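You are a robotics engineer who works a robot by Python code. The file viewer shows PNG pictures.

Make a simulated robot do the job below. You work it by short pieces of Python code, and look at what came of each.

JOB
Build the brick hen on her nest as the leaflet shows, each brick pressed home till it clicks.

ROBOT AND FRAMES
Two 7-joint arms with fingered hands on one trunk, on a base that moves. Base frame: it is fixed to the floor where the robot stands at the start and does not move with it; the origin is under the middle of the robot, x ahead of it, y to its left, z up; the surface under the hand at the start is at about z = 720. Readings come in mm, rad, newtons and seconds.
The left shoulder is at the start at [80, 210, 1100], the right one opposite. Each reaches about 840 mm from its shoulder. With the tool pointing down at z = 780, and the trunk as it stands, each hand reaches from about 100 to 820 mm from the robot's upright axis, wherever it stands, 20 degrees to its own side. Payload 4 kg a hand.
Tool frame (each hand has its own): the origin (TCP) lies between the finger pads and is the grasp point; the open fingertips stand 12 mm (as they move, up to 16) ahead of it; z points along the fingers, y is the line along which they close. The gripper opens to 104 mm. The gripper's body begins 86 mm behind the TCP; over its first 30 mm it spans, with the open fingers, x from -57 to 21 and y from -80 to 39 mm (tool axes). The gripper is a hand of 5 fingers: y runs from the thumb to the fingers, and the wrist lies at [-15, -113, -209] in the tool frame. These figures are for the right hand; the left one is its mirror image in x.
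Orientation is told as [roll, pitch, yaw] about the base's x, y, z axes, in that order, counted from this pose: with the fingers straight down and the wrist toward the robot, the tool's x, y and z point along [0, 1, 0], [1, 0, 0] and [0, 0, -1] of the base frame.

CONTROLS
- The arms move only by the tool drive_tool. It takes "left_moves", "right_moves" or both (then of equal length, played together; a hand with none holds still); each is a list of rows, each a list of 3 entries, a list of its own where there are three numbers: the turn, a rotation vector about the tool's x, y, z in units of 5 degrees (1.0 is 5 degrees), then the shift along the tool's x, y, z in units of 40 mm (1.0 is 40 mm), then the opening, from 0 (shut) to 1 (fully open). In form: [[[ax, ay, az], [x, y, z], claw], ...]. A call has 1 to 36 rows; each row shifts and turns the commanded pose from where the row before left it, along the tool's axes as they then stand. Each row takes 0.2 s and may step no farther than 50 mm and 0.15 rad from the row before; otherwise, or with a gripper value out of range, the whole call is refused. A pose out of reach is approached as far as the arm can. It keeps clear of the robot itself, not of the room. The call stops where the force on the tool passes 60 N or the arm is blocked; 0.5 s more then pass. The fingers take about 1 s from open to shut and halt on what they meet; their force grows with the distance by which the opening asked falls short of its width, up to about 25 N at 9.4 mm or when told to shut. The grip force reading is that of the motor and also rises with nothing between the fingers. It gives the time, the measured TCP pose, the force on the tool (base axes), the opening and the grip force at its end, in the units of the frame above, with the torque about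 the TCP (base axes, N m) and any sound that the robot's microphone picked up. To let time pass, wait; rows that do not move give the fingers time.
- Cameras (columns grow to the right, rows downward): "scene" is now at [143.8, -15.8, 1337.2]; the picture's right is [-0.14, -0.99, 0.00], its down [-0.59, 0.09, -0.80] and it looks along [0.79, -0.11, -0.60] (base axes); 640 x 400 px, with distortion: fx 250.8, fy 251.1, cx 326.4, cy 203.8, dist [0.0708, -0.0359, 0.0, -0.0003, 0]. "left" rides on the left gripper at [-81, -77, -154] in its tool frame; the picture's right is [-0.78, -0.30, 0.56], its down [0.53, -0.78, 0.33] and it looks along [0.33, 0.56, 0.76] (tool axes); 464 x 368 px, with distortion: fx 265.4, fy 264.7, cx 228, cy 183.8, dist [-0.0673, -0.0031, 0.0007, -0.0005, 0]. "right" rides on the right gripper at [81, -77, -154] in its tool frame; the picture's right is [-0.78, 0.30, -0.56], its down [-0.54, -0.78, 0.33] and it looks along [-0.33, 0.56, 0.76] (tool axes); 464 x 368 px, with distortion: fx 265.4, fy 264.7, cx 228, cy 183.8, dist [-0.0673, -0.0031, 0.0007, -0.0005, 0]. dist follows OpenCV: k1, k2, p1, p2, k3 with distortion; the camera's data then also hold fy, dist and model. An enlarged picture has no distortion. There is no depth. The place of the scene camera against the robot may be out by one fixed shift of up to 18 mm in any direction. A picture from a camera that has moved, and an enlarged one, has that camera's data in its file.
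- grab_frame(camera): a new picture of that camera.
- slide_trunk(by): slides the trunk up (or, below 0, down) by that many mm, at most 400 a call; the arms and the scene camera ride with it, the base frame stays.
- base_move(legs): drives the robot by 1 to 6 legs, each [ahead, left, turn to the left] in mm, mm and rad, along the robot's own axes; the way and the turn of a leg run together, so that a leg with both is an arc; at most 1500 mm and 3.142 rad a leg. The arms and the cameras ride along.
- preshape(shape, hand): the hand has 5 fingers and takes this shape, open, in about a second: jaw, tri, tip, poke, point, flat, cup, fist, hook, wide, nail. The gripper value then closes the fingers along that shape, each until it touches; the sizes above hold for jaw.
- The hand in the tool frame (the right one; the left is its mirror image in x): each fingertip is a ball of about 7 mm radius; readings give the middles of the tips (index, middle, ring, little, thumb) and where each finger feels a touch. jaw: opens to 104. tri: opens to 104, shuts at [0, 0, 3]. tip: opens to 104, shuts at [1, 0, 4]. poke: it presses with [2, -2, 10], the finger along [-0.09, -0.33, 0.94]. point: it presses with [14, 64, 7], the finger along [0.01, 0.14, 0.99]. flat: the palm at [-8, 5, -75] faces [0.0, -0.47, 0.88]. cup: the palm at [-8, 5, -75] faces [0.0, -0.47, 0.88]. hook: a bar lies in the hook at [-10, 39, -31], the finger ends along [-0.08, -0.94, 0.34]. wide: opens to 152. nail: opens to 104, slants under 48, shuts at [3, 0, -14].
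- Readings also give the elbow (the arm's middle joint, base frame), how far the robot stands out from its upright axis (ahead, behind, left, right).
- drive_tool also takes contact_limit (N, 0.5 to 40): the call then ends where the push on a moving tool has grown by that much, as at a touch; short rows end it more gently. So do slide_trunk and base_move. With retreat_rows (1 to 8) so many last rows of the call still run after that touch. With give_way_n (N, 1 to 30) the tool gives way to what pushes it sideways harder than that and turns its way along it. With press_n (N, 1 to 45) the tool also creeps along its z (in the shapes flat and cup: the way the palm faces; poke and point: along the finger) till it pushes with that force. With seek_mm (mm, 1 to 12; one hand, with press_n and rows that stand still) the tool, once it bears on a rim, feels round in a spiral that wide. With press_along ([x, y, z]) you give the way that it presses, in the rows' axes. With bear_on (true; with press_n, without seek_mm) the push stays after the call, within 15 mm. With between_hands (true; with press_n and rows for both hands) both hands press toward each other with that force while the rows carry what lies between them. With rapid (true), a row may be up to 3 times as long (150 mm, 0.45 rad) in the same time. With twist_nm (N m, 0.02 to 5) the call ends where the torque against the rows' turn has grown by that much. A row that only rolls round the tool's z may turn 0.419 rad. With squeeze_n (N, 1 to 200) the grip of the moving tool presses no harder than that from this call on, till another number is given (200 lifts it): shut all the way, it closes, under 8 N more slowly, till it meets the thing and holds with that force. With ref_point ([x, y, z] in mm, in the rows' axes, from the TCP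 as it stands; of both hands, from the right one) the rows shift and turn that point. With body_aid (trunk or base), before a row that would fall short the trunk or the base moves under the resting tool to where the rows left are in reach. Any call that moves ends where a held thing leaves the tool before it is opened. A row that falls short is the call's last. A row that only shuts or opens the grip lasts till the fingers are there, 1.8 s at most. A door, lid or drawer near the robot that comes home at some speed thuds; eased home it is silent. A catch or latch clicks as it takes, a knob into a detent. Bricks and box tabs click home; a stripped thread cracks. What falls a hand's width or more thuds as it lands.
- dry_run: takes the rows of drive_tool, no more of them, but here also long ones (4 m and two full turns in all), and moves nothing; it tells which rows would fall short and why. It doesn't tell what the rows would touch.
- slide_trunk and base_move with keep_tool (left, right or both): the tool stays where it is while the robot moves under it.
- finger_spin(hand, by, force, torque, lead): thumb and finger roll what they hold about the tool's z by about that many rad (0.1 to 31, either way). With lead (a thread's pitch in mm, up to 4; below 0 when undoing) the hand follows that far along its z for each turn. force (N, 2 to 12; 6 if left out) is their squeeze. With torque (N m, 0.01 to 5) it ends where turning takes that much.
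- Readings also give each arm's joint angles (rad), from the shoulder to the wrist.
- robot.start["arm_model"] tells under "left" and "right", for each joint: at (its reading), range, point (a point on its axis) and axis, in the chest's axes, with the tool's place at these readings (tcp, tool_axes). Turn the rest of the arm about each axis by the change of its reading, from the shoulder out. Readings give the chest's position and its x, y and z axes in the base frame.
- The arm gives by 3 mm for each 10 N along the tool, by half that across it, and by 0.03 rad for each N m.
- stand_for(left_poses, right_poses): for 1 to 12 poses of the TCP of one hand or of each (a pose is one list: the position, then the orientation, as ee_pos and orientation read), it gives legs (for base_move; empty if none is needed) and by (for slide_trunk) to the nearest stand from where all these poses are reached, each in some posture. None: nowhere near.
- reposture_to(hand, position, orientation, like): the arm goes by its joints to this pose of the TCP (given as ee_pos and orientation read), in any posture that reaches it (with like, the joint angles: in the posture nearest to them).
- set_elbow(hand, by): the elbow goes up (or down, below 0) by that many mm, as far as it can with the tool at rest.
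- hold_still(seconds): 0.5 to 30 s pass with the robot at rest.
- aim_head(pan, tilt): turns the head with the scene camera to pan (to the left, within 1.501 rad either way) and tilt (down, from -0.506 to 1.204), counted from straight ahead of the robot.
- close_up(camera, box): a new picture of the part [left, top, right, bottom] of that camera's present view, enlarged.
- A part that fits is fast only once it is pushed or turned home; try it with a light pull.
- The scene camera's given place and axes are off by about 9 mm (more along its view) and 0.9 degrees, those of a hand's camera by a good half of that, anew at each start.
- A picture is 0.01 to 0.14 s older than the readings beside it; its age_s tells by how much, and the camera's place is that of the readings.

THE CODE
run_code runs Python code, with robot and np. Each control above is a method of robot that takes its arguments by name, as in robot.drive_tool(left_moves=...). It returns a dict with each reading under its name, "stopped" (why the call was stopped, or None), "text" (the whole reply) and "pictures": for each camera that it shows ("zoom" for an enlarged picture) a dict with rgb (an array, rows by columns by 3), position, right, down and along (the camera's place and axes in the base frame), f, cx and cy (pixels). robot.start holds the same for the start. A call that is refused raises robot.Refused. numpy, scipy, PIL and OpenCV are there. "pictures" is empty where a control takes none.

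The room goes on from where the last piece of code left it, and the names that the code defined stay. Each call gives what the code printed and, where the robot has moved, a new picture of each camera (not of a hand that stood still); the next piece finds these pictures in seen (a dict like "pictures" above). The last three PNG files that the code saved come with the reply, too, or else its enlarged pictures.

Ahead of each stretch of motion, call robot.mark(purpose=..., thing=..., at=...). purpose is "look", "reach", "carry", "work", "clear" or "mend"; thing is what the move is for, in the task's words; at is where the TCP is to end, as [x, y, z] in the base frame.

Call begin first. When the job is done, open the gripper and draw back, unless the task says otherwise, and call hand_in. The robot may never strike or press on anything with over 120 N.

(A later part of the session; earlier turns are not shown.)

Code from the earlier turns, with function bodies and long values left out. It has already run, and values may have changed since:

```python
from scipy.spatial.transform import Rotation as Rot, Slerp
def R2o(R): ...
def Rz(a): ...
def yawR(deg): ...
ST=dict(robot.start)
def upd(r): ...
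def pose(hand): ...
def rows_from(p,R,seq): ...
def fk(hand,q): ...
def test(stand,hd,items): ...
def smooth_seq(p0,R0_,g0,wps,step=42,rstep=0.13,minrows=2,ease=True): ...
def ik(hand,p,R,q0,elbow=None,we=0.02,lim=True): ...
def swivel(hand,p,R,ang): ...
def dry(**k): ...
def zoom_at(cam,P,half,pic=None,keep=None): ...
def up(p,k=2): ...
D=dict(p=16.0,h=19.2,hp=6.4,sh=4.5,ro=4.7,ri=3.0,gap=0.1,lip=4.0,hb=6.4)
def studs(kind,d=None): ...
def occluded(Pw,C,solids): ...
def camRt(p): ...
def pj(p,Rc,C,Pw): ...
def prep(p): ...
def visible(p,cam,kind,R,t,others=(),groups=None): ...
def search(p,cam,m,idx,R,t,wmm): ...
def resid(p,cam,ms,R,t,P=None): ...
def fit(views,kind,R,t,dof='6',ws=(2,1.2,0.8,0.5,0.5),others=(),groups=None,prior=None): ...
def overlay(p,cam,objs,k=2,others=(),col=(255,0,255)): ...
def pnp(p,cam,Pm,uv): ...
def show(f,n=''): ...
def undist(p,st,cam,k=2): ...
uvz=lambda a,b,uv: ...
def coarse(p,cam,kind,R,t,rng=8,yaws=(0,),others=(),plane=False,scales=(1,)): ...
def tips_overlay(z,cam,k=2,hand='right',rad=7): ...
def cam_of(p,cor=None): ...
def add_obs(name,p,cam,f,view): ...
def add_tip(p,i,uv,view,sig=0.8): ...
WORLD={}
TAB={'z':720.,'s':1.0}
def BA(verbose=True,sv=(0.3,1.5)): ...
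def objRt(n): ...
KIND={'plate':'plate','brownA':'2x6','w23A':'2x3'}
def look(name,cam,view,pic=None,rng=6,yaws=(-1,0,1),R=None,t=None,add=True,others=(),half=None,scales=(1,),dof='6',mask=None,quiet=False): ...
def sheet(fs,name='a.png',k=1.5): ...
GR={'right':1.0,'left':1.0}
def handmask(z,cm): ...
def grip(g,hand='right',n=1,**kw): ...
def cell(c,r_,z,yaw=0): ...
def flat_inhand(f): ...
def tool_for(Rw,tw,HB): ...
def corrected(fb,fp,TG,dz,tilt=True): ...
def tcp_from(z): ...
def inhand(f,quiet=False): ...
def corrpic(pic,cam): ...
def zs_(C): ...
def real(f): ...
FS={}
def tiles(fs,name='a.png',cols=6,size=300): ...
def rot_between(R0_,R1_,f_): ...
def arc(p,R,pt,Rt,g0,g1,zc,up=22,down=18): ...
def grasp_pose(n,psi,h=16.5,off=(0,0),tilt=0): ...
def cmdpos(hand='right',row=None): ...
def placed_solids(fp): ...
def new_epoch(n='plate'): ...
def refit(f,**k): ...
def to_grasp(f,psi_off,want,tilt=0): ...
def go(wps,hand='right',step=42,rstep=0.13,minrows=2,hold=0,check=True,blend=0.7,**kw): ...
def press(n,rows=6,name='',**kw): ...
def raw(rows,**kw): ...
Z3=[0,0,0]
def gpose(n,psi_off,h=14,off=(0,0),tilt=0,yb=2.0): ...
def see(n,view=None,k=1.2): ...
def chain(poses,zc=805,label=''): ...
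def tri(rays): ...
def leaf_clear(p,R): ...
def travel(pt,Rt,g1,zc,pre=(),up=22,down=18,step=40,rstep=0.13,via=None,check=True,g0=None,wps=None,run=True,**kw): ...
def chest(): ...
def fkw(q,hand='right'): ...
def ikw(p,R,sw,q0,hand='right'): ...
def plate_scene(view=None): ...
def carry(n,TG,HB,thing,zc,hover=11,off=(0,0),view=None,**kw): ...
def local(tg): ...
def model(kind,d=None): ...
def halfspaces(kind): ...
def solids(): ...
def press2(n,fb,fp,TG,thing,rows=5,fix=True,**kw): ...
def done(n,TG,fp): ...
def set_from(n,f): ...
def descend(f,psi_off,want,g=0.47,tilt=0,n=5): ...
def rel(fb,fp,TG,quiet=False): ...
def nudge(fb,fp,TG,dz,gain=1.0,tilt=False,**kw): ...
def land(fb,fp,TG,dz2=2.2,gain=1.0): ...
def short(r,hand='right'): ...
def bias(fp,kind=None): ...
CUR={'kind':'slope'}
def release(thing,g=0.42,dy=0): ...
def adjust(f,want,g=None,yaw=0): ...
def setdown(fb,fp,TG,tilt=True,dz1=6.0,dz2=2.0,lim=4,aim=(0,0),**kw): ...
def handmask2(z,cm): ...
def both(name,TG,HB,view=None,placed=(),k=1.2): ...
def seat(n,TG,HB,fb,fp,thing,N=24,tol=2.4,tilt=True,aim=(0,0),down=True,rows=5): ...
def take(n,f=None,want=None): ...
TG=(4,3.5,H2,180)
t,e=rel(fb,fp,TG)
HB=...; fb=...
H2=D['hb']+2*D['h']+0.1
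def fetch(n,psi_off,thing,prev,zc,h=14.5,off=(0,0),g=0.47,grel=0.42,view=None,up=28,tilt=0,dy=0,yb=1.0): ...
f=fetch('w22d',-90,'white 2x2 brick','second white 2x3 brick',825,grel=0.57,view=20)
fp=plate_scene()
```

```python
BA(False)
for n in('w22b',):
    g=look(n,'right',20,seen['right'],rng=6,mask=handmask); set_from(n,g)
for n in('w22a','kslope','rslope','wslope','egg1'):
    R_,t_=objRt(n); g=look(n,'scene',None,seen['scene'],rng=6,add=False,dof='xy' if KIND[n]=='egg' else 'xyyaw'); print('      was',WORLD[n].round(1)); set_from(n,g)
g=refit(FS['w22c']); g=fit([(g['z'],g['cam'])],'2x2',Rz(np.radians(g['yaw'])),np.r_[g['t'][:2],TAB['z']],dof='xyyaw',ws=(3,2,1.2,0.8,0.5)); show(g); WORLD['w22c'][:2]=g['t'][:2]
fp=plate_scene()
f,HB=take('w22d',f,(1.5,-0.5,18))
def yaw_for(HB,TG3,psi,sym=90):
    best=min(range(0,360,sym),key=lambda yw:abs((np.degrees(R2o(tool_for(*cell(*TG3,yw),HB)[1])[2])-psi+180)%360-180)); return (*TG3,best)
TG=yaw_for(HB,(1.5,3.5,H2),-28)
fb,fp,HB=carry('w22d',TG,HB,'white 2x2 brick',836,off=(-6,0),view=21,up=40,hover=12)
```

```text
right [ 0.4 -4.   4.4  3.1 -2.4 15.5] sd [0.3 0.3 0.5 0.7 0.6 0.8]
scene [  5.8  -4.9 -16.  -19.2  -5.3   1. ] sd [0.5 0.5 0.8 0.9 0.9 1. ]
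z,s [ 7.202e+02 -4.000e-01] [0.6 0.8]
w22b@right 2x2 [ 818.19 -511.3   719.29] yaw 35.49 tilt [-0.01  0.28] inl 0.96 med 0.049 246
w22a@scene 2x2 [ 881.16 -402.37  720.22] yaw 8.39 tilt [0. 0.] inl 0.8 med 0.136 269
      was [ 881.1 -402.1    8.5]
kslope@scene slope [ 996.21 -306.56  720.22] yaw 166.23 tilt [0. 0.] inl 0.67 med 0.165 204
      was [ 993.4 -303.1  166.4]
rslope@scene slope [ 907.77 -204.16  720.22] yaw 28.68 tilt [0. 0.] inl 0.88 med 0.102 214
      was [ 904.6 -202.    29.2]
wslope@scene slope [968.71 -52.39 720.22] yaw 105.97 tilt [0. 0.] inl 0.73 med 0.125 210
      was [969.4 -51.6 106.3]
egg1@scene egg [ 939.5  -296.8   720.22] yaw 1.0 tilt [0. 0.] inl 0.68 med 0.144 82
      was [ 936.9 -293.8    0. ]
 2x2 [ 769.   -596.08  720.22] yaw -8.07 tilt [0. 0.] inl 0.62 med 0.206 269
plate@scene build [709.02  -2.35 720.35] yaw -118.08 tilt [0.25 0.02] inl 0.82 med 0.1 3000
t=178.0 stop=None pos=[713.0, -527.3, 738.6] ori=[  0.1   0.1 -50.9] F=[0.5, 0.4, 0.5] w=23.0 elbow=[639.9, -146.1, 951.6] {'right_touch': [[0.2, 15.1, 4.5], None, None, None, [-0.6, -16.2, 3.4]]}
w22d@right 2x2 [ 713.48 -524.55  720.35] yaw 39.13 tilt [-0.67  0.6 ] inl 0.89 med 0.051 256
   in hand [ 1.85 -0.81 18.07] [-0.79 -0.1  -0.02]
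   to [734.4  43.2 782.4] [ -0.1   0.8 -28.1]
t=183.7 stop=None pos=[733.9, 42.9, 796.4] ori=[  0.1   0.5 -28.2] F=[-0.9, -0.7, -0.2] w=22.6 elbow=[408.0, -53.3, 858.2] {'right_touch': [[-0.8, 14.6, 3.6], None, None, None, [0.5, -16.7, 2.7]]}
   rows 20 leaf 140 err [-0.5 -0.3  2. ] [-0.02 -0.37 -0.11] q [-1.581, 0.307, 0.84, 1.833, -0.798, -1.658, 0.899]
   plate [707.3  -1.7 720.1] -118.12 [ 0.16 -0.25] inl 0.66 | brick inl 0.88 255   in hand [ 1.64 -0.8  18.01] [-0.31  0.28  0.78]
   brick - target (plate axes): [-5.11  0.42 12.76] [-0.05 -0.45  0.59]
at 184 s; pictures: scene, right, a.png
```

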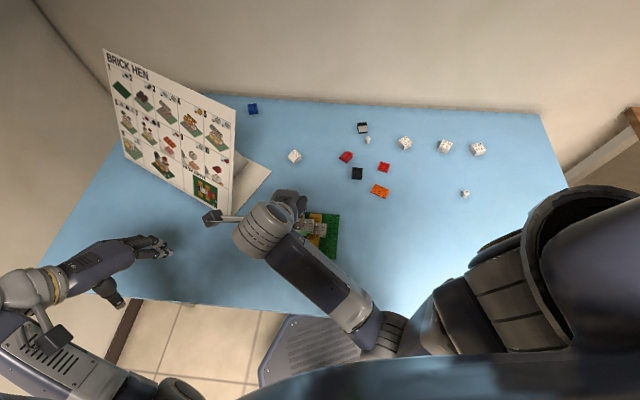

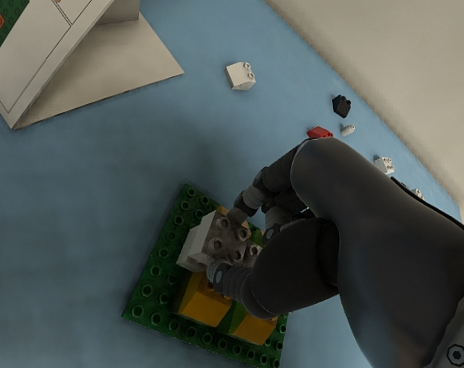

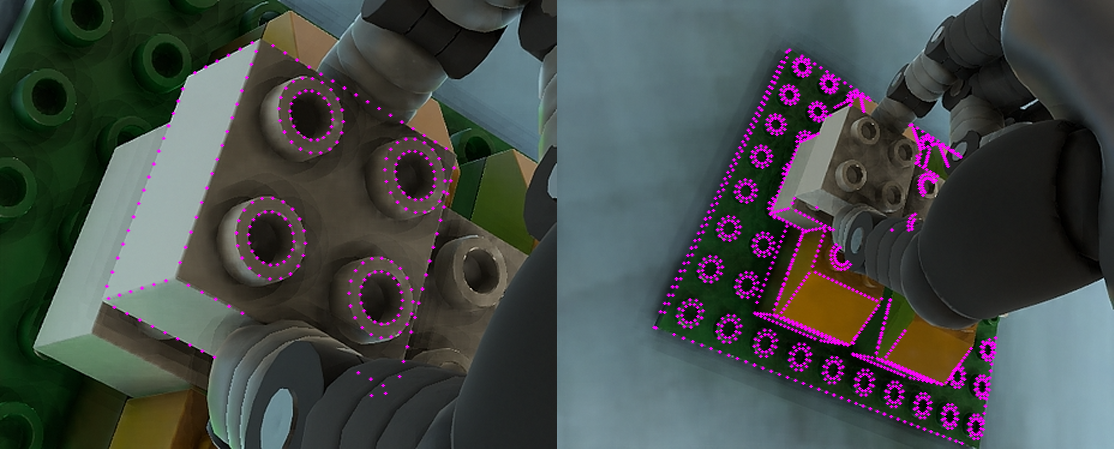

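```python
fb,fp,HB,ok=seat('w22d',TG,HB,fb,fp,'white 2x2 brick',aim=(-0.1,0))
```

```text
t=184.7 stop=None pos=[732.0, 38.0, 786.7] ori=[  0.4   0.4 -28.8] F=[0.0, -0.4, 2.7] w=22.6 elbow=[402.9, -67.4, 852.8] {'right_touch': [[0.4, 15.0, 4.5], None, None, None, [-0.4, -16.4, 3.3]]}
   e0 [-1.2 -0.1  1.9]
   plate [709.9  -2.3 721.3] -117.96 [-0.05 -0.28] inl 0.67 | brick inl 0.89 260   in hand [ 1.76 -0.77 17.84] [-0.48  0.9   0.14]
   brick - target (plate axes): [-0.5  -0.23  3.75] [ 0.14 -0.73 -0.49]
   off 0.82
t=188.6 stop=stopped in row 3 (right hand): it sank and bears again, or is held from two sides; the commanded pose is now the measured one pos=[730.5, 37.7, 782.5] ori=[  0.5   0.3 -29.1] F=[0.2, -1.4, 5.5] w=22.9 elbow=[404.1, -72.3, 849.8] {'right_touch': [[0.3, 15.3, 3.3], None, None, None, [0.5, -15.1, 2.8]], 'the right tool went since the first touch': [0.0, -0.1, -4.1], 'heard': 'click'}
   plate [709.4  -0.8 721.5] -118.47 [ 0.01 -0.24] inl 0.63 | brick inl 0.89 237   in hand [ 1.61 -0.37 17.96] [-0.67  0.92  1.09]
   brick - target (plate axes): [ 0.62  0.48 -0.8 ] [ 0.44 -0.54  0.41]
OK
at 189 s; pictures: scene, right, a.png
```

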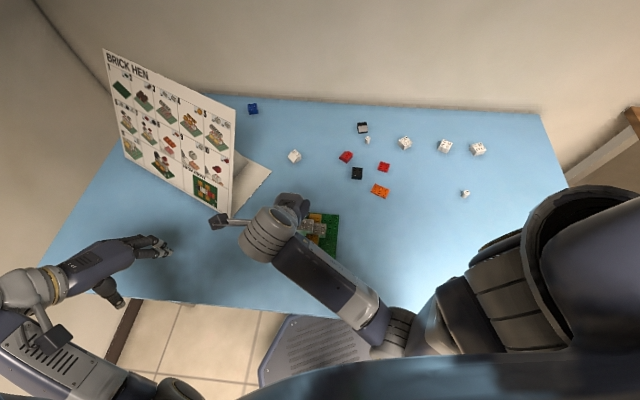

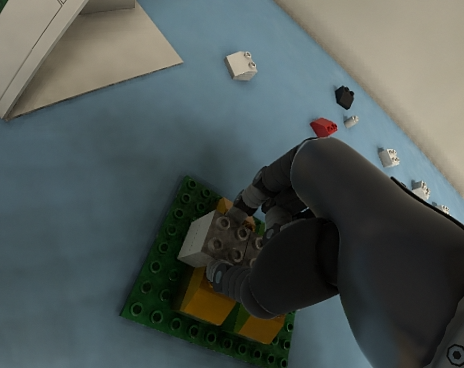

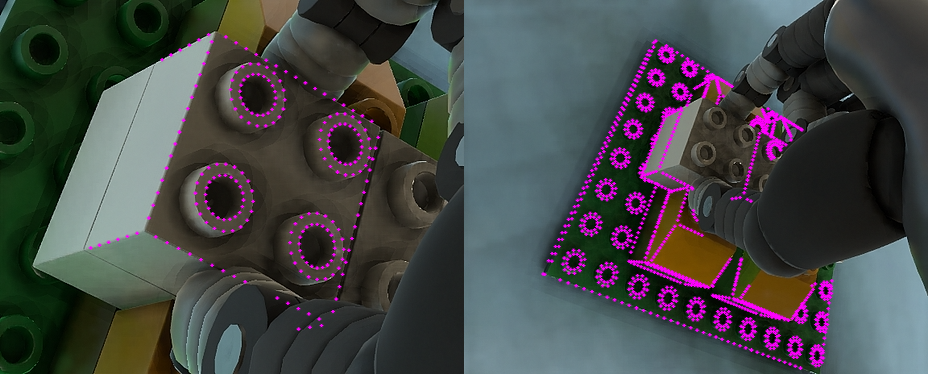

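```python
done('w22d',TG,fp)
WORLD['w22c'][2]=-8.0
f=fetch('w22c',0,'white 2x2 brick','white 2x2 brick',826,view=22)
fp=plate_scene()
```

```text
t=190.9 stop=None pos=[730.5, 37.5, 782.6] ori=[  0.5   0.4 -29.1] F=[0.4, -0.3, -0.3] w=43.3 elbow=[404.1, -72.3, 849.8] 
t=196.2 stop=None pos=[772.4, -596.6, 737.5] ori=[ 0.2 -0.1 -8. ] F=[0.3, 0.4, -0.1] w=48.3 elbow=[588.5, -304.3, 974.4] 
   rows 21 leaf 147 err [ 2.4 -0.4 -0.9] [ 0.15 -0.14  0.04] q [0.74, 1.002, 0.89, 0.609, -0.089, -1.216, -1.321]
w22c@right 2x2 [ 767.83 -596.04  719.67] yaw -8.17 tilt [0.01 0.21] inl 0.86 med 0.061 269
   in hand [-0.46 -4.12 17.45] [-4.100e-01  3.000e-02 -9.019e+01]
plate@scene build [708.6   -1.14 720.53] yaw -118.45 tilt [0.24 0.03] inl 0.78 med 0.111 2999
at 196 s; pictures: scene, right, a.png
```

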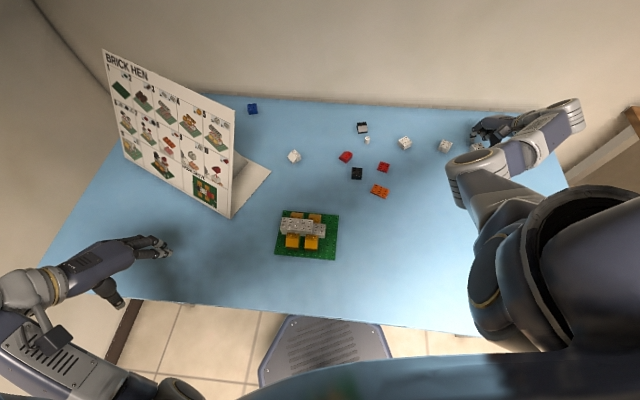

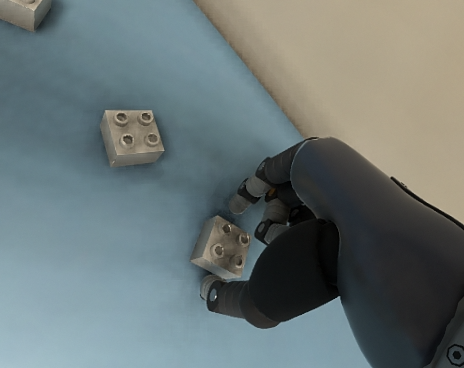

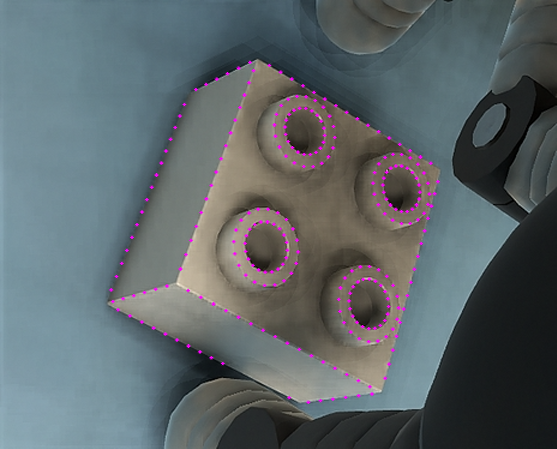

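```python
def place(n,TG3,HB,thing,zc,psi=-28,sym=90,off=(0,0),view=None,up=40,hover=12,aim=(0,0),N=24,**kw):
    global TG,fb,fp,ok
    TG=yaw_for(HB,TG3,psi,sym) if sym else TG3
    fb,fp,H=carry(n,TG,HB,thing,zc,off=off,view=view,up=up,hover=hover,**kw); t,e=rel(fb,fp,TG); ok=False
    if np.abs(t[:2]-np.array(off)).max()<6 and fb['inl']>0.7 and fp['inl']>0.45 and max(abs(e[:2]))<4 and abs(e[2])<8: fb,fp,H,ok=seat(n,TG,H,fb,fp,thing,aim=aim,N=N)
    else: print('CHECK HOVER')
    return H
f,HB=take('w22c',f,(-0.5,-1,18))
HB=place('w22c',(6.5,3.5,H2),HB,'white 2x2 brick',836,off=(6,0),view=23,aim=(0.15,0))
```

```text
t=197.9 stop=None pos=[772.2, -596.8, 737.4] ori=[ 0.2 -0.1 -8. ] F=[-0.2, 0.1, 0.6] w=24.5 elbow=[588.5, -304.3, 974.4] {'right_touch': [[1.3, 14.8, 4.3], None, None, None, [1.0, -15.0, 2.7]]}
w22c@right 2x2 [ 771.09 -595.72  720.15] yaw -7.59 tilt [ 0.72 -0.21] inl 0.87 med 0.057 252
   in hand [ 0.49 -0.68 16.91] [ -0.11   0.77 -89.61]
   to [690.6 -35.2 781.2] [  0.1  -0.8 -28.5]
t=203.3 stop=None pos=[692.1, -34.9, 793.2] ori=[  0.   -0.7 -28.6] F=[0.8, 0.4, -0.5] w=23.4 elbow=[390.2, -168.9, 846.9] {'right_touch': [[1.9, 16.4, 3.4], None, None, None, [2.3, -16.3, 3.6]]}
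   rows 20 leaf 218 err [ 1.5  0.3 -0. ] [-0.05  0.12 -0.1 ] q [-1.504, -0.089, 0.691, 2.105, -0.567, -1.752, 1.04]
   plate [ 7.098e+02 -1.000e-01  7.211e+02] -118.39 [0.01 0.06] inl 0.64 | brick inl 0.87 255   in hand [ 2.29 -0.56 17.49] [  1.13   0.87 -91.61]
   brick - target (plate axes): [ 4.02  1.07 10.76] [-0.21  1.19 -1.81]
t=204.4 stop=None pos=[692.0, -30.8, 786.1] ori=[ -1.1  -0.7 -26.5] F=[-1.4, 0.2, 2.6] w=23.4 elbow=[393.7, -174.7, 850.8] {'right_touch': [[1.4, 16.6, 4.0], None, None, None, [-0.5, -15.7, 2.9]]}
   e0 [ 1.9  0.4 -0.3]
   plate [ 7.090e+02 -2.000e-01  7.207e+02] -118.38 [ 0.13 -0.01] inl 0.64 | brick inl 0.58 236   in hand [ 2.11 -2.22 15.17] [ -0.51   0.45 -92.36]
   brick - target (plate axes): [ 0.68 -2.63  5.87] [ 0.36 -1.57 -0.48]
   off 2.72
NOT PRESSED
at 204 s; pictures: scene, right, a.png
```

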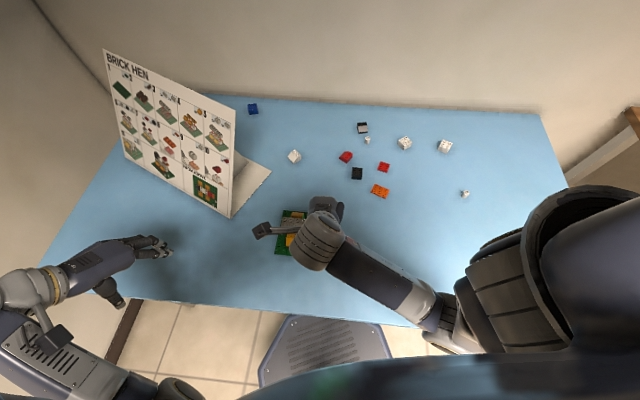

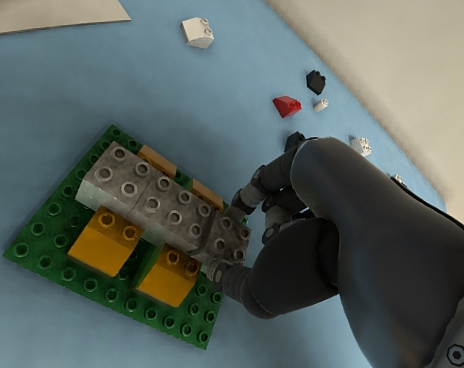

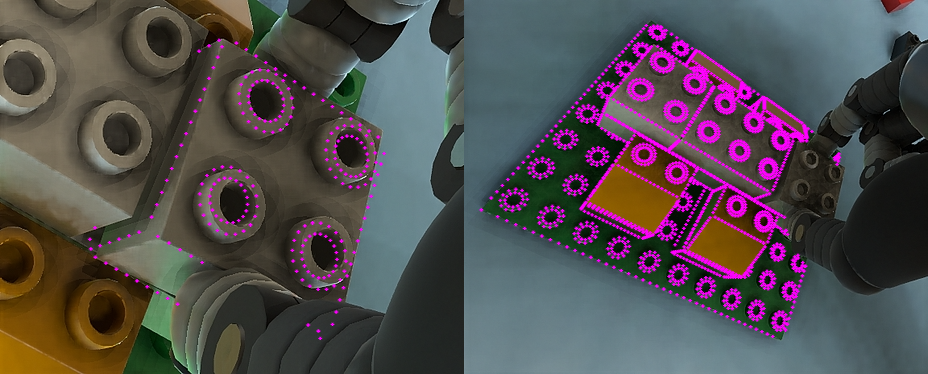

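```python
def refine(f,name=None):
    best=f; z,cm=f['z'],f['cam']; kind=f['kind']; dof='xyz' if kind=='egg' else '6'
    R0_,t0=f.get('init',(f['R'],f['t']))
    for yaws in ((-6,-4,-2),(-1,0,1),(2,4,6)):
        for sc in (0.99,1,1.01):
            R,t=coarse(z,cm,kind,R0_,t0,4,yaws,f['others'],scales=(sc,))
            g=fit([(z,cm)],kind,R,t,dof='xyzyaw' if dof=='6' else dof,ws=(0.8,0.6),others=f['others'])
            g=fit([(z,cm)],kind,g['R'],g['t'],dof=dof,ws=(0.6,0.5,0.4),others=f['others'])
            if g['inl']>best['inl']: g.update(z=z,cam=cm,others=f['others']); best=g
    return best
def both(name,TG,HB,view=None,placed=(),k=1.2):
    Rp=robot.grab_frame(camera='right')['pictures']['right']; p,R=tcp_from(Rp); kind=KIND[name]
    fp=look('plate','right',view,Rp,rng=6,mask=handmask,others=[(kind,R@HB[0],p+R@HB[1])],add=view is not None,quiet=True)
    fb=look(name,'right',view,Rp,R=R@HB[0],t=p+R@HB[1],rng=3,yaws=(-3,-1.5,0,1.5,3),mask=handmask2,add=False,others=[('build',fp['R'],fp['t'])],quiet=True,dof='xyz' if kind=='egg' else '6')
    if fb['inl']<0.8: fb['init']=(R@HB[0],p+R@HB[1]); fb=refine(fb)
    print('   plate',fp['t'].round(1),round(fp['yaw'],2),fp['tilt'],'inl',round(fp['inl'],2),'| brick inl',round(fb['inl'],2),fb['n'],end='')
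    H2_=inhand(fb); rel(fb,fp,TG); sheet([fb,fp],'a.png',k); return fb,fp,H2_
HB=(HB[0],np.array([1,-0.6,17.3]))
fb,fp,HB=both('w22c',TG,HB,k=1.5)
```

```text
plate [ 7.090e+02 -2.000e-01  7.207e+02] -118.38 [ 0.13 -0.02] inl 0.64 | brick inl 0.87 238   in hand [ 1.16 -0.65 17.05] [  1.16   0.6  -87.43]
   brick - target (plate axes): [ 1.6  -1.01  4.06] [0.14 0.04 4.45]
at 204 s; pictures: a.png
```

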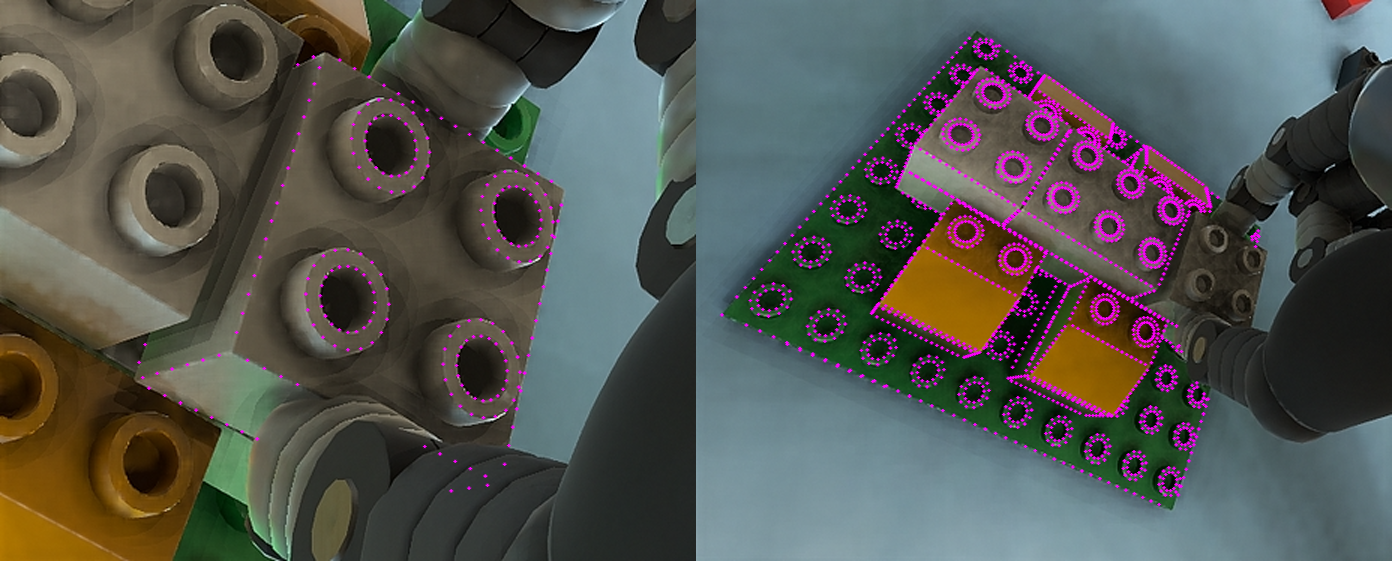

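```python
robot.mark(purpose='mend',thing='white 2x2 brick',at=pose('right')[0].tolist())
def reland(n,TG,HB,fb,fp,lift=2.2,gain=0.85,ygain=0.8,aim=(0,0)):
    t,e=rel(fb,fp,TG); p,R=pose('right'); pc=cmdpos(); un=max(0,p[2]-pc[2]) if ST['right_ft_force'][2]>6 else 0.3*max(0,ST['right_ft_force'][2])
    d=fp['R']@np.array([*(-(t[:2]-bias(fp)-np.array(aim))*gain),0]); w=np.radians([0,0,-e[2]*ygain*(abs(e[2])>0.6)*(KIND[n]!='egg')]); d=d-np.cross(w,R@inhand(fb,True)[1])
    R2=Rot.from_rotvec(w).as_matrix()@R; p1=p+[0,0,un+lift]
    seq=[(p1,R,0),(p1+d,R2,0),(p1+d-[0,0,1.5],R2,0),(p1+d-[0,0,lift+2.0],R2,0)]
    r=upd(robot.drive_tool(right_moves=rows_from(p,R,seq),**({} if un>3 else dict(contact_limit=5)))); short(r)
    return both(n,TG,HB,k=1.0)
fb,fp,HB=reland('w22c',TG,HB,fb,fp)
fb,fp,HB,ok=seat('w22c',TG,HB,fb,fp,'white 2x2 brick',down=False)
```

```text
t=205.6 stop=None pos=[692.5, -29.8, 785.3] ori=[ -1.2  -0.6 -30.2] F=[-1.4, 0.5, 3.9] w=23.4 elbow=[394.9, -162.9, 848.5] {'right_touch': [[1.7, 15.3, 4.1], None, None, None, [0.9, -17.0, 3.5]]}
   plate [ 7.083e+02 -6.000e-01  7.213e+02] -118.67 [ 0.07 -0.01] inl 0.62 | brick inl 0.86 237   in hand [ 1.64 -0.83 16.85] [  1.11   0.72 -88.2 ]
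   brick - target (plate axes): [0.11 0.08 3.41] [-0.05 -0.11  0.21]
   off 0.17
t=206.8 stop=None pos=[694.2, -30.0, 779.8] ori=[ -0.7  -1.  -30.4] F=[-1.6, 0.2, 23.3] w=25.2 elbow=[394.1, -169.7, 850.5] {'right_touch': [[2.7, 16.2, 3.3], None, None, None, [0.6, -16.2, 1.7]], 'heard': 'click'}
   plate [709.   -0.  721.1] -118.57 [ 0.15 -0.  ] inl 0.63 | brick inl 0.85 228   in hand [ 0.43 -0.46 15.78] [  0.81   0.66 -87.85]
   brick - target (plate axes): [ 0.61  0.51 -0.57] [0.41 0.03 0.23]
OK
at 207 s; pictures: scene, right, a.png
```

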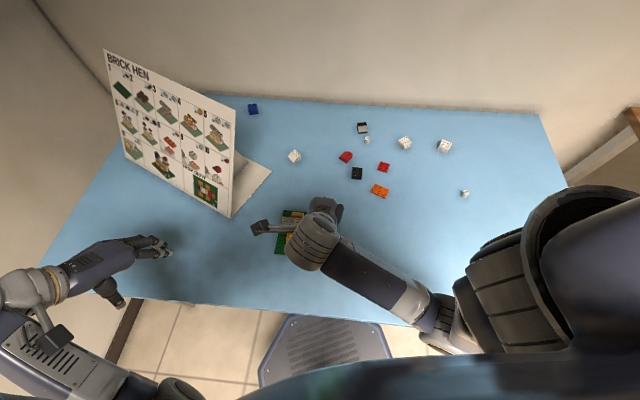

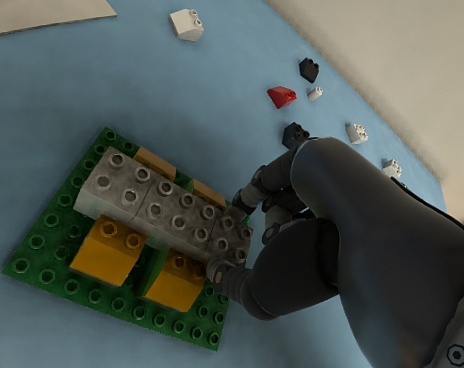

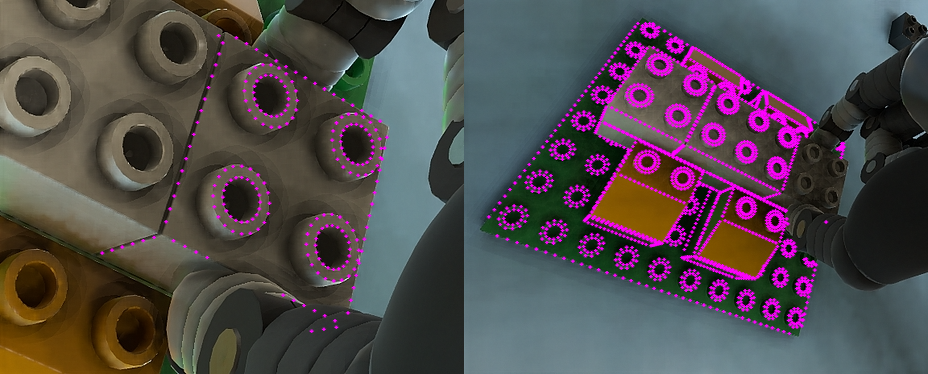

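```python
def bias(fp,kind=None):
    R=pose('right')[1]; k=kind or CUR['kind']; b={'slope':[-0.55,0.38,0],'2x2':[-0.45,0.3,0]}.get(k,[-0.3,0.15,0])
    return (fp['R'].T@(R@b))[:2]
done('w22c',TG,fp)
H3=D['hb']+3*D['h']+0.1
f=fetch('w22b',-90,'white 2x2 brick','white 2x2 brick',822,view=24)
fp=plate_scene()
```

```text
t=208.5 stop=None pos=[692.1, -30.8, 780.0] ori=[ -1.3  -0.6 -30.3] F=[0.0, -0.1, 0.5] w=44.4 elbow=[394.7, -163.7, 849.7] 
t=212.5 stop=None pos=[819.4, -510.8, 739.8] ori=[  0.4  -0.2 -54.5] F=[-0.1, -0.1, 0.4] w=48.0 elbow=[610.7, -155.4, 921.0] 
   rows 17 leaf 212 err [0.7 1.3 1.4] [ 0.05 -0.46 -0.04] q [0.117, 0.761, 1.011, 1.143, -0.513, -0.962, -0.173]
w22b@right 2x2 [ 818.8  -510.36  719.04] yaw 35.5 tilt [-0.08  0.12] inl 0.94 med 0.054 274
   in hand [-0.98 -0.62 19.2 ] [0.01 0.36 0.04]
plate@scene build [707.69  -1.02 720.71] yaw -118.05 tilt [0.23 0.01] inl 0.75 med 0.119 3015
at 213 s; pictures: scene, right, a.png
```

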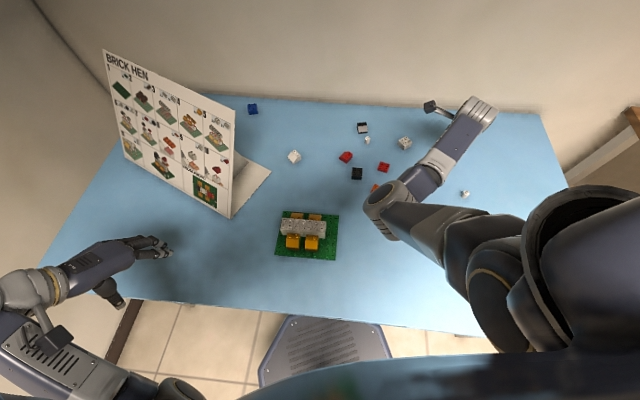

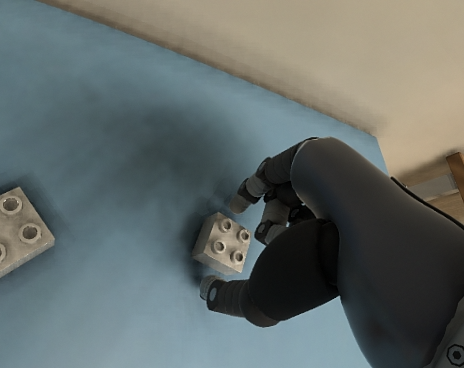

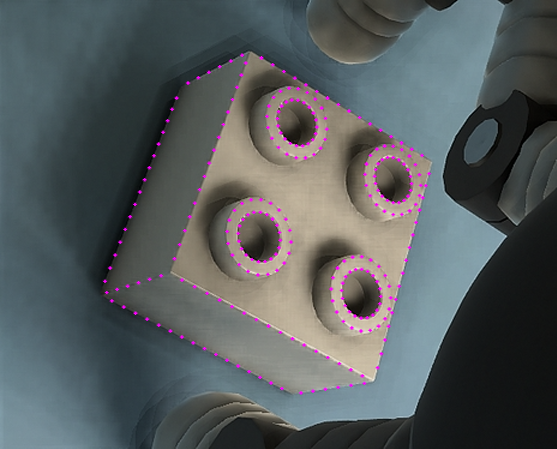

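```python
def arc(p,R,pt,Rt,g0,g1,zc,up=22,down=18):
    d=(pt-p)*[1,1,0]; L=np.linalg.norm(d); a=min(0.25,35/max(L,1)); ctr=np.r_[WORLD['plate'][:2],0]
    near=lambda q:np.linalg.norm((q-ctr)[:2])<110
    z1=max(zc if near(p) else 0,p[2]+up+14); z2=max(zc if near(pt) else 0,pt[2]+down+16)
    A=p+[0,0,max(up,z1-p[2]-20)]; B=np.r_[(p+d*a)[:2],z1]; C_=np.r_[(pt-d*a)[:2],z2]; E=pt+[0,0,max(down,z2-pt[2]-20)]
    W_=[(A,R,g0),(B,rot_between(R,Rt,a*0.6),g0+(g1-g0)*a)]
    if L>200:   # stay high while over the build
        s=90/L if near(p) else 1-90/L
        W_.append((np.r_[(p+d*s)[:2],(z1 if near(p) else z2)-4],rot_between(R,Rt,s),g0+(g1-g0)*s))
    return W_+[(C_,rot_between(R,Rt,1-a*0.6),g1),(E,Rt,g1),(pt,Rt,g1)]
f,HB=take('w22b',f,(0,-1,18.3))
HB=place('w22b',(6.5,3.5,H3),HB,'white 2x2 brick',838,view=25,up=28)
```

```text
t=214.2 stop=None pos=[819.4, -510.7, 739.8] ori=[  0.3  -0.2 -54.5] F=[-0.2, 1.0, -0.1] w=24.1 elbow=[610.7, -155.4, 921.0] {'right_touch': [[-0.1, 17.5, 3.2], None, None, None, [-0.2, -15.1, 3.0]]}
w22b@right 2x2 [ 819.13 -511.37  720.07] yaw 35.09 tilt [-0.09  0.49] inl 0.89 med 0.05 253
   in hand [-1.38  0.61 18.26] [-0.32  0.56 -0.38]
   to [692.7 -27.9 801.6] [  0.6   0.3 -28. ]
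t=218.0 stop=None pos=[691.3, -27.2, 813.5] ori=[  0.5   0.6 -28.1] F=[-0.6, 0.1, 0.1] w=23.7 elbow=[397.3, -143.3, 845.8] {'right_touch': [[0.5, 16.5, 3.9], None, None, None, [-0.2, -15.0, 3.0]]}
   rows 17 leaf 214 err [-1.4  0.7 -0.1] [ 0.03  0.27 -0.06] q [-1.459, 0.0, 0.679, 2.136, -0.595, -1.805, 0.937]
   plate [ 7.075e+02 -4.000e-01  7.191e+02] -117.98 [ 0.04 -0.05] inl 0.65 | brick inl 0.89 254   in hand [-1.15  0.67 18.46] [-0.04  0.63 -0.44]
   brick - target (plate axes): [ 0.51 -1.33 11.59] [-0.48 -0.17 -0.49]
t=219.4 stop=stopped in row 3 ( touch pos=[693.5, -27.3, 806.2] ori=[  0.6   0.2 -27.5] F=[0.5, 0.5, 1.8] w=23.7 elbow=[395.6, -153.0, 848.2] {'right_touch': [[0.1, 17.4, 4.8], None, None, None, [-0.7, -15.5, 3.3]]}
   e0 [-0.5  1.1 -0.4]
   plate [708.3  -2.5 720.8] -117.74 [-0.   0.1] inl 0.64 | brick inl 0.87 254   in hand [-1.44  0.74 18.36] [0.13 0.45 0.37]
   brick - target (plate axes): [0.42 0.19 3.66] [-0.27  0.15  0.59]
   off 0.11
t=220.6 stop=None pos=[694.2, -28.5, 800.5] ori=[  0.9  -0.3 -27.7] F=[-1.9, -0.7, 22.0] w=24.4 elbow=[393.8, -160.7, 845.2] {'right_touch': [[0.3, 16.7, 2.7], None, None, None, [-1.7, -14.9, 3.2]], 'heard': 'click'}
   plate [709.5  -1.  719.3] -117.74 [-0.01 -0.07] inl 0.65 | brick inl 0.89 254   in hand [-1.86  0.75 16.87] [0.12 1.11 0.29]
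   brick - target (plate axes): [ 0.47  0.38 -0.1 ] [ 0.27 -0.17  0.38]
OK
at 221 s; pictures: scene, right, a.png
```

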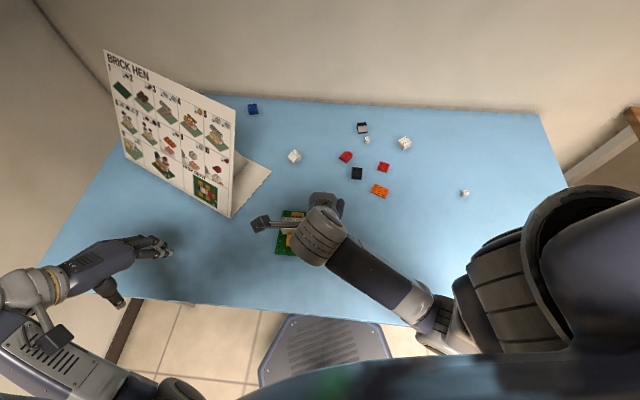

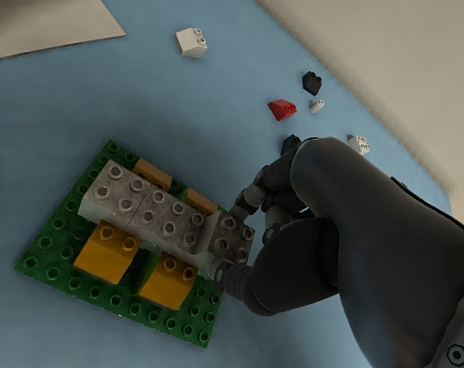

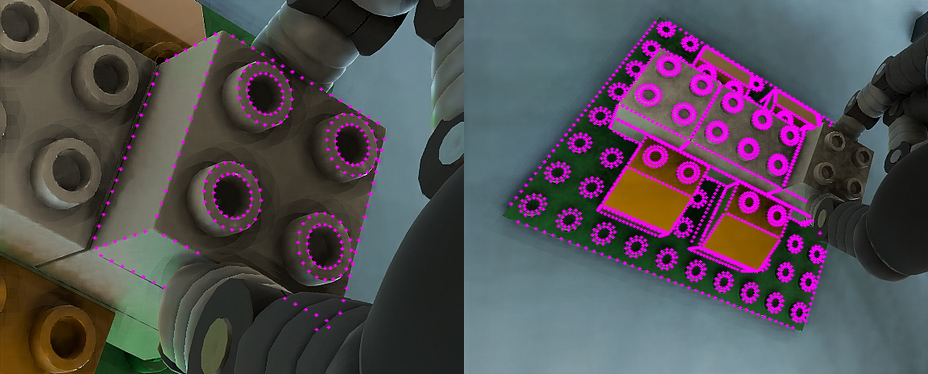

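```python
done('w22b',TG,fp)
f=fetch('k22',0,'black 2x2 brick','white 2x2 brick',840,h=13,view=26)
fp=plate_scene()
```

```text
t=222.2 stop=None pos=[694.1, -29.5, 800.2] ori=[  0.5   0.2 -27.5] F=[0.3, -0.4, 0.3] w=44.6 elbow=[391.8, -156.8, 848.1] 
t=224.6 stop=None pos=[833.1, -206.7, 737.3] ori=[  0.2  -0.2 -27.8] F=[1.0, 0.4, 0.0] w=47.5 elbow=[454.7, -71.2, 856.0] 
   rows 10 leaf 177 err [ 1.2 -0.1  0.4] [ 0.1  -0.31  0.04] q [-0.82, 0.274, 1.011, 1.676, -0.339, -1.175, 0.169]
k22@right 2x2 [ 833.51 -207.44  719.88] yaw -28.32 tilt [0.   0.16] inl 0.98 med 0.055 274
   in hand [-0.77  1.06 17.5 ] [-2.800e-01 -5.000e-02 -9.054e+01]
plate@scene build [708.43  -1.71 720.55] yaw -117.61 tilt [0.26 0.02] inl 0.75 med 0.114 2980
at 225 s; pictures: scene, right, a.png
```

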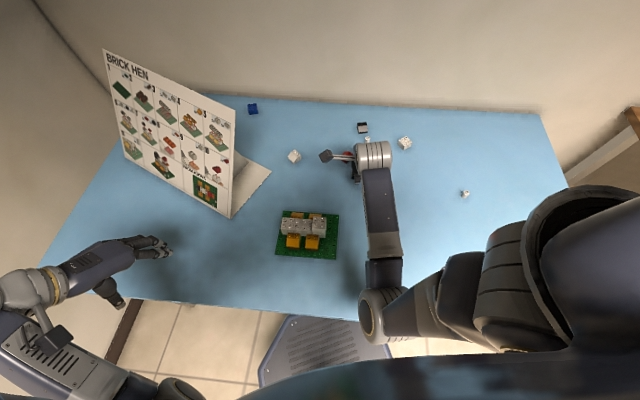

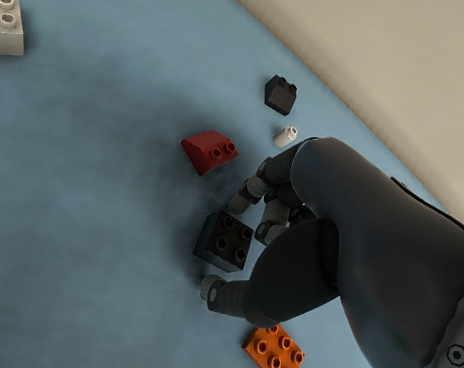

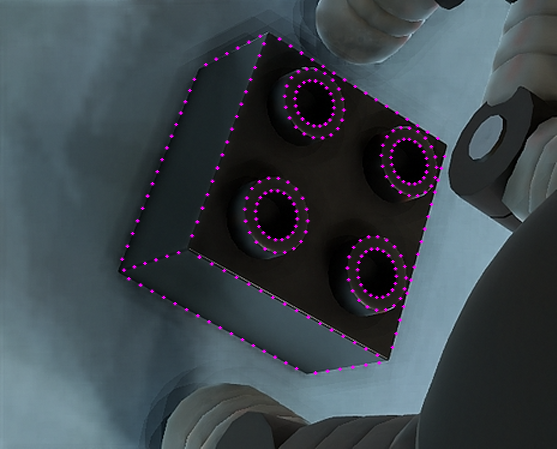

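```python
for n in('rslope','kslope'):
    g=look(n,'right',26,seen['right'],rng=5,mask=handmask); set_from(n,g)
f,HB=take('k22',f,(0.5,-0.5,17))
HB=place('k22',(1.5,3.5,H3),HB,'black 2x2 brick',842,view=27,up=28)
```

```text
rslope@right slope [ 907.85 -203.48  719.98] yaw 28.75 tilt [-0.28 -0.39] inl 0.95 med 0.067 211
kslope@right slope [ 997.07 -306.52  719.17] yaw 166.01 tilt [ 0.11 -0.15] inl 0.86 med 0.061 198
t=226.3 stop=None pos=[833.2, -206.5, 737.6] ori=[  0.2  -0.2 -27.8] F=[0.2, 0.4, -0.2] w=25.4 elbow=[450.7, -74.1, 854.3] {'right_touch': [[0.3, 17.1, 3.7], None, None, None, [-0.2, -14.0, 3.2]]}
k22@right 2x2 [ 833.22 -207.17  720.61] yaw -27.47 tilt [ 1.3 -0.4] inl 0.94 med 0.059 256
   in hand [-0.92  0.65 17.05] [ -0.38   1.43 -89.67]
   to [730.   42.  800.3] [  0.4  -1.4 -27.7]
t=229.0 stop=None pos=[730.0, 39.2, 811.1] ori=[ -0.1  -1.4 -27.8] F=[0.7, -0.7, 0.7] w=24.6 elbow=[410.6, -66.8, 854.1] {'right_touch': [[0.2, 18.0, 3.7], None, None, None, [0.1, -14.3, 3.2]]}
   rows 11 leaf 150 err [-0.  -2.8 -1.2] [-0.39  0.2  -0.14] q [-1.489, 0.265, 0.681, 1.878, -0.791, -1.716, 0.922]
   plate [708.9  -0.8 719.8] -117.54 [ 0.06 -0.25] inl 0.67 | brick inl 0.95 256   in hand [-0.36  0.88 17.37] [-8.000e-02  1.720e+00 -9.057e+01]
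   brick - target (plate axes): [2.34 0.85 9.28] [-0.17 -0.28 -0.75]
t=230.0 stop=None pos=[730.2, 43.6, 804.8] ori=[  0.6  -1.8 -26.8] F=[-0.2, -1.0, 3.3] w=24.6 elbow=[410.6, -72.8, 855.3] {'right_touch': [[-0.1, 17.6, 3.6], None, None, None, [0.2, -14.2, 3.5]]}
   e0 [ 0.3 -2.2 -0.9]
   plate [708.4  -1.4 721.6] -117.55 [ 0.1 -0.2] inl 0.68 | brick inl 0.92 260   in hand [-0.12  0.79 16.51] [ -0.67   1.68 -90.45]
   brick - target (plate axes): [-1.57  0.21  4.43] [ 0.31 -0.38  0.36]
   off 2.02
t=233.5 stop=stopped in row 3 (right hand): it sank and bears again, or is held from two sides; the commanded pose is now the measured one pos=[731.6, 42.8, 801.0] ori=[  1.   -1.4 -26.4] F=[0.7, -0.3, 5.1] w=24.8 elbow=[408.0, -74.9, 853.4] {'right_touch': [[0.6, 17.0, 3.6], None, None, None, [-0.7, -15.2, 2.5]], 'the right tool went since the first touch': [1.1, -0.6, -4.2], 'heard': 'click'}
   plate [ 7.096e+02 -6.000e-01  7.203e+02] -117.44 [ 0.11 -0.29] inl 0.67 | brick inl 0.92 255   in hand [-0.89  0.12 16.39] [ -1.13   1.45 -91.06]
   brick - target (plate axes): [-0.04 -0.11  0.15] [ 0.12 -0.26  0.07]
OK
at 233 s; pictures: scene, right, a.png
```

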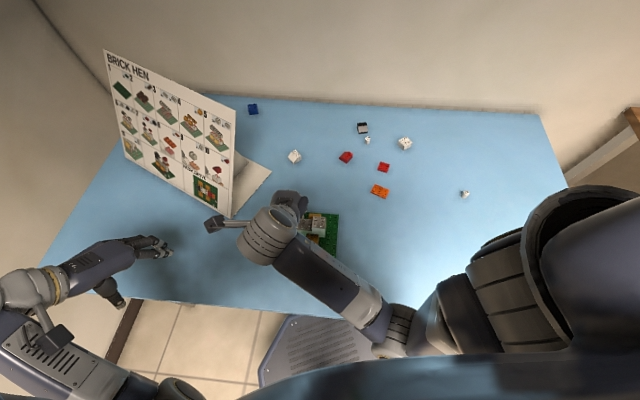

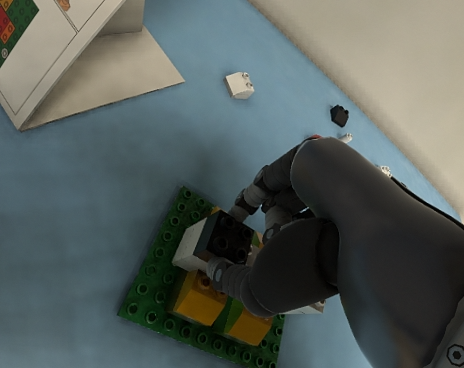

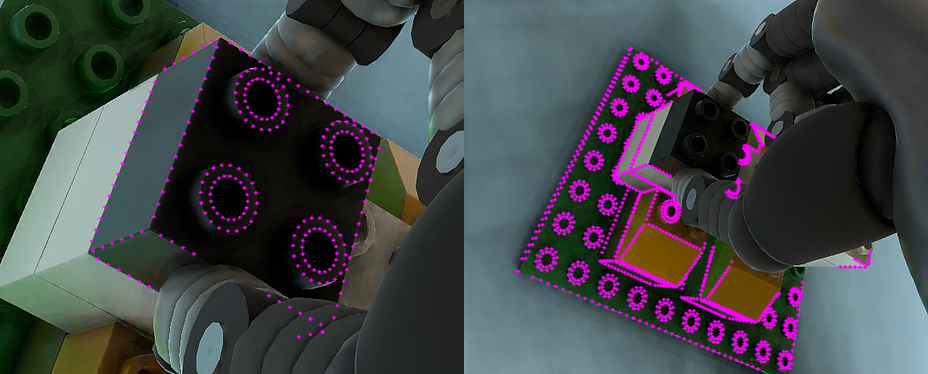

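```python
done('k22',TG,fp)
def chain(poses,zc=845,label=''):
    pm,R=pose('right'); pc=cmdpos(); seq=[]; p=pc; y0=np.degrees(R2o(R)[2])
    for (pt,psi) in poses:
        pt=np.array(pt,float); z=max(zc,p[2]+15,pt[2]+15)
        seq+=[(np.r_[p[:2],z],yawR(y0),0.4)]
        n=int(abs(psi-y0)/60)+1
        for i in range(1,n+1): seq.append((np.r_[(p+(pt-p)*i/n)[:2],z],yawR(y0+(psi-y0)*i/n),0.4))
        seq.append((pt,yawR(psi),0.4)); p,y0=pt,psi
    print(label,len(seq),dry(right_moves=rows_from(pc,R,seq))[:260])
chain([([970,-55,738],16),([717,15,800],152.5)],label='ccw')
chain([([970,-55,738],16),([717,15,800],152.5),([826,-296,732],45)],label='ccw+')
```

```text
ccw 8 every row is in reach
ccw+ 12 every row is in reach
at 233 s; pictures: scene
```

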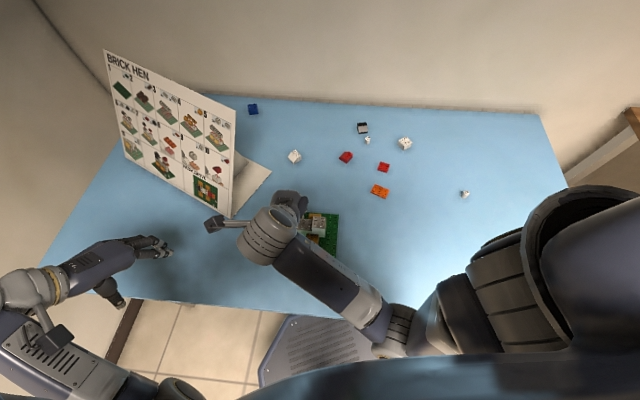

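```python
f=fetch('wslope',-90,'white slope','black 2x2 brick',840,h=12.5,off=(-3,0),view=28)
fp=plate_scene()
```

```text
t=235.8 stop=None pos=[730.2, 42.4, 801.2] ori=[  1.   -1.4 -26.3] F=[0.1, -0.9, -0.7] w=44.6 elbow=[408.0, -74.9, 853.4] 
t=238.5 stop=None pos=[971.2, -56.5, 735.2] ori=[ 0.1 -0.1 15.8] F=[-0.8, 0.1, -0.4] w=48.2 elbow=[574.7, -41.9, 908.0] 
   rows 11 leaf 68 err [ 0.9 -1.5 -1.2] [ 0.13 -0.02 -0.21] q [-0.536, 0.705, 0.716, 1.066, -0.138, -1.052, -0.518]
wslope@right slope [969.06 -51.85 719.21] yaw 106.27 tilt [ 0.07 -0.22] inl 0.9 med 0.052 210
   in hand [ 2.4  -1.49 16.08] [-0.13 -0.25  0.64]
plate@scene build [709.4   -1.18 720.74] yaw -117.46 tilt [0.27 0.05] inl 0.56 med 0.131 2992
at 238 s; pictures: scene, right, a.png
```

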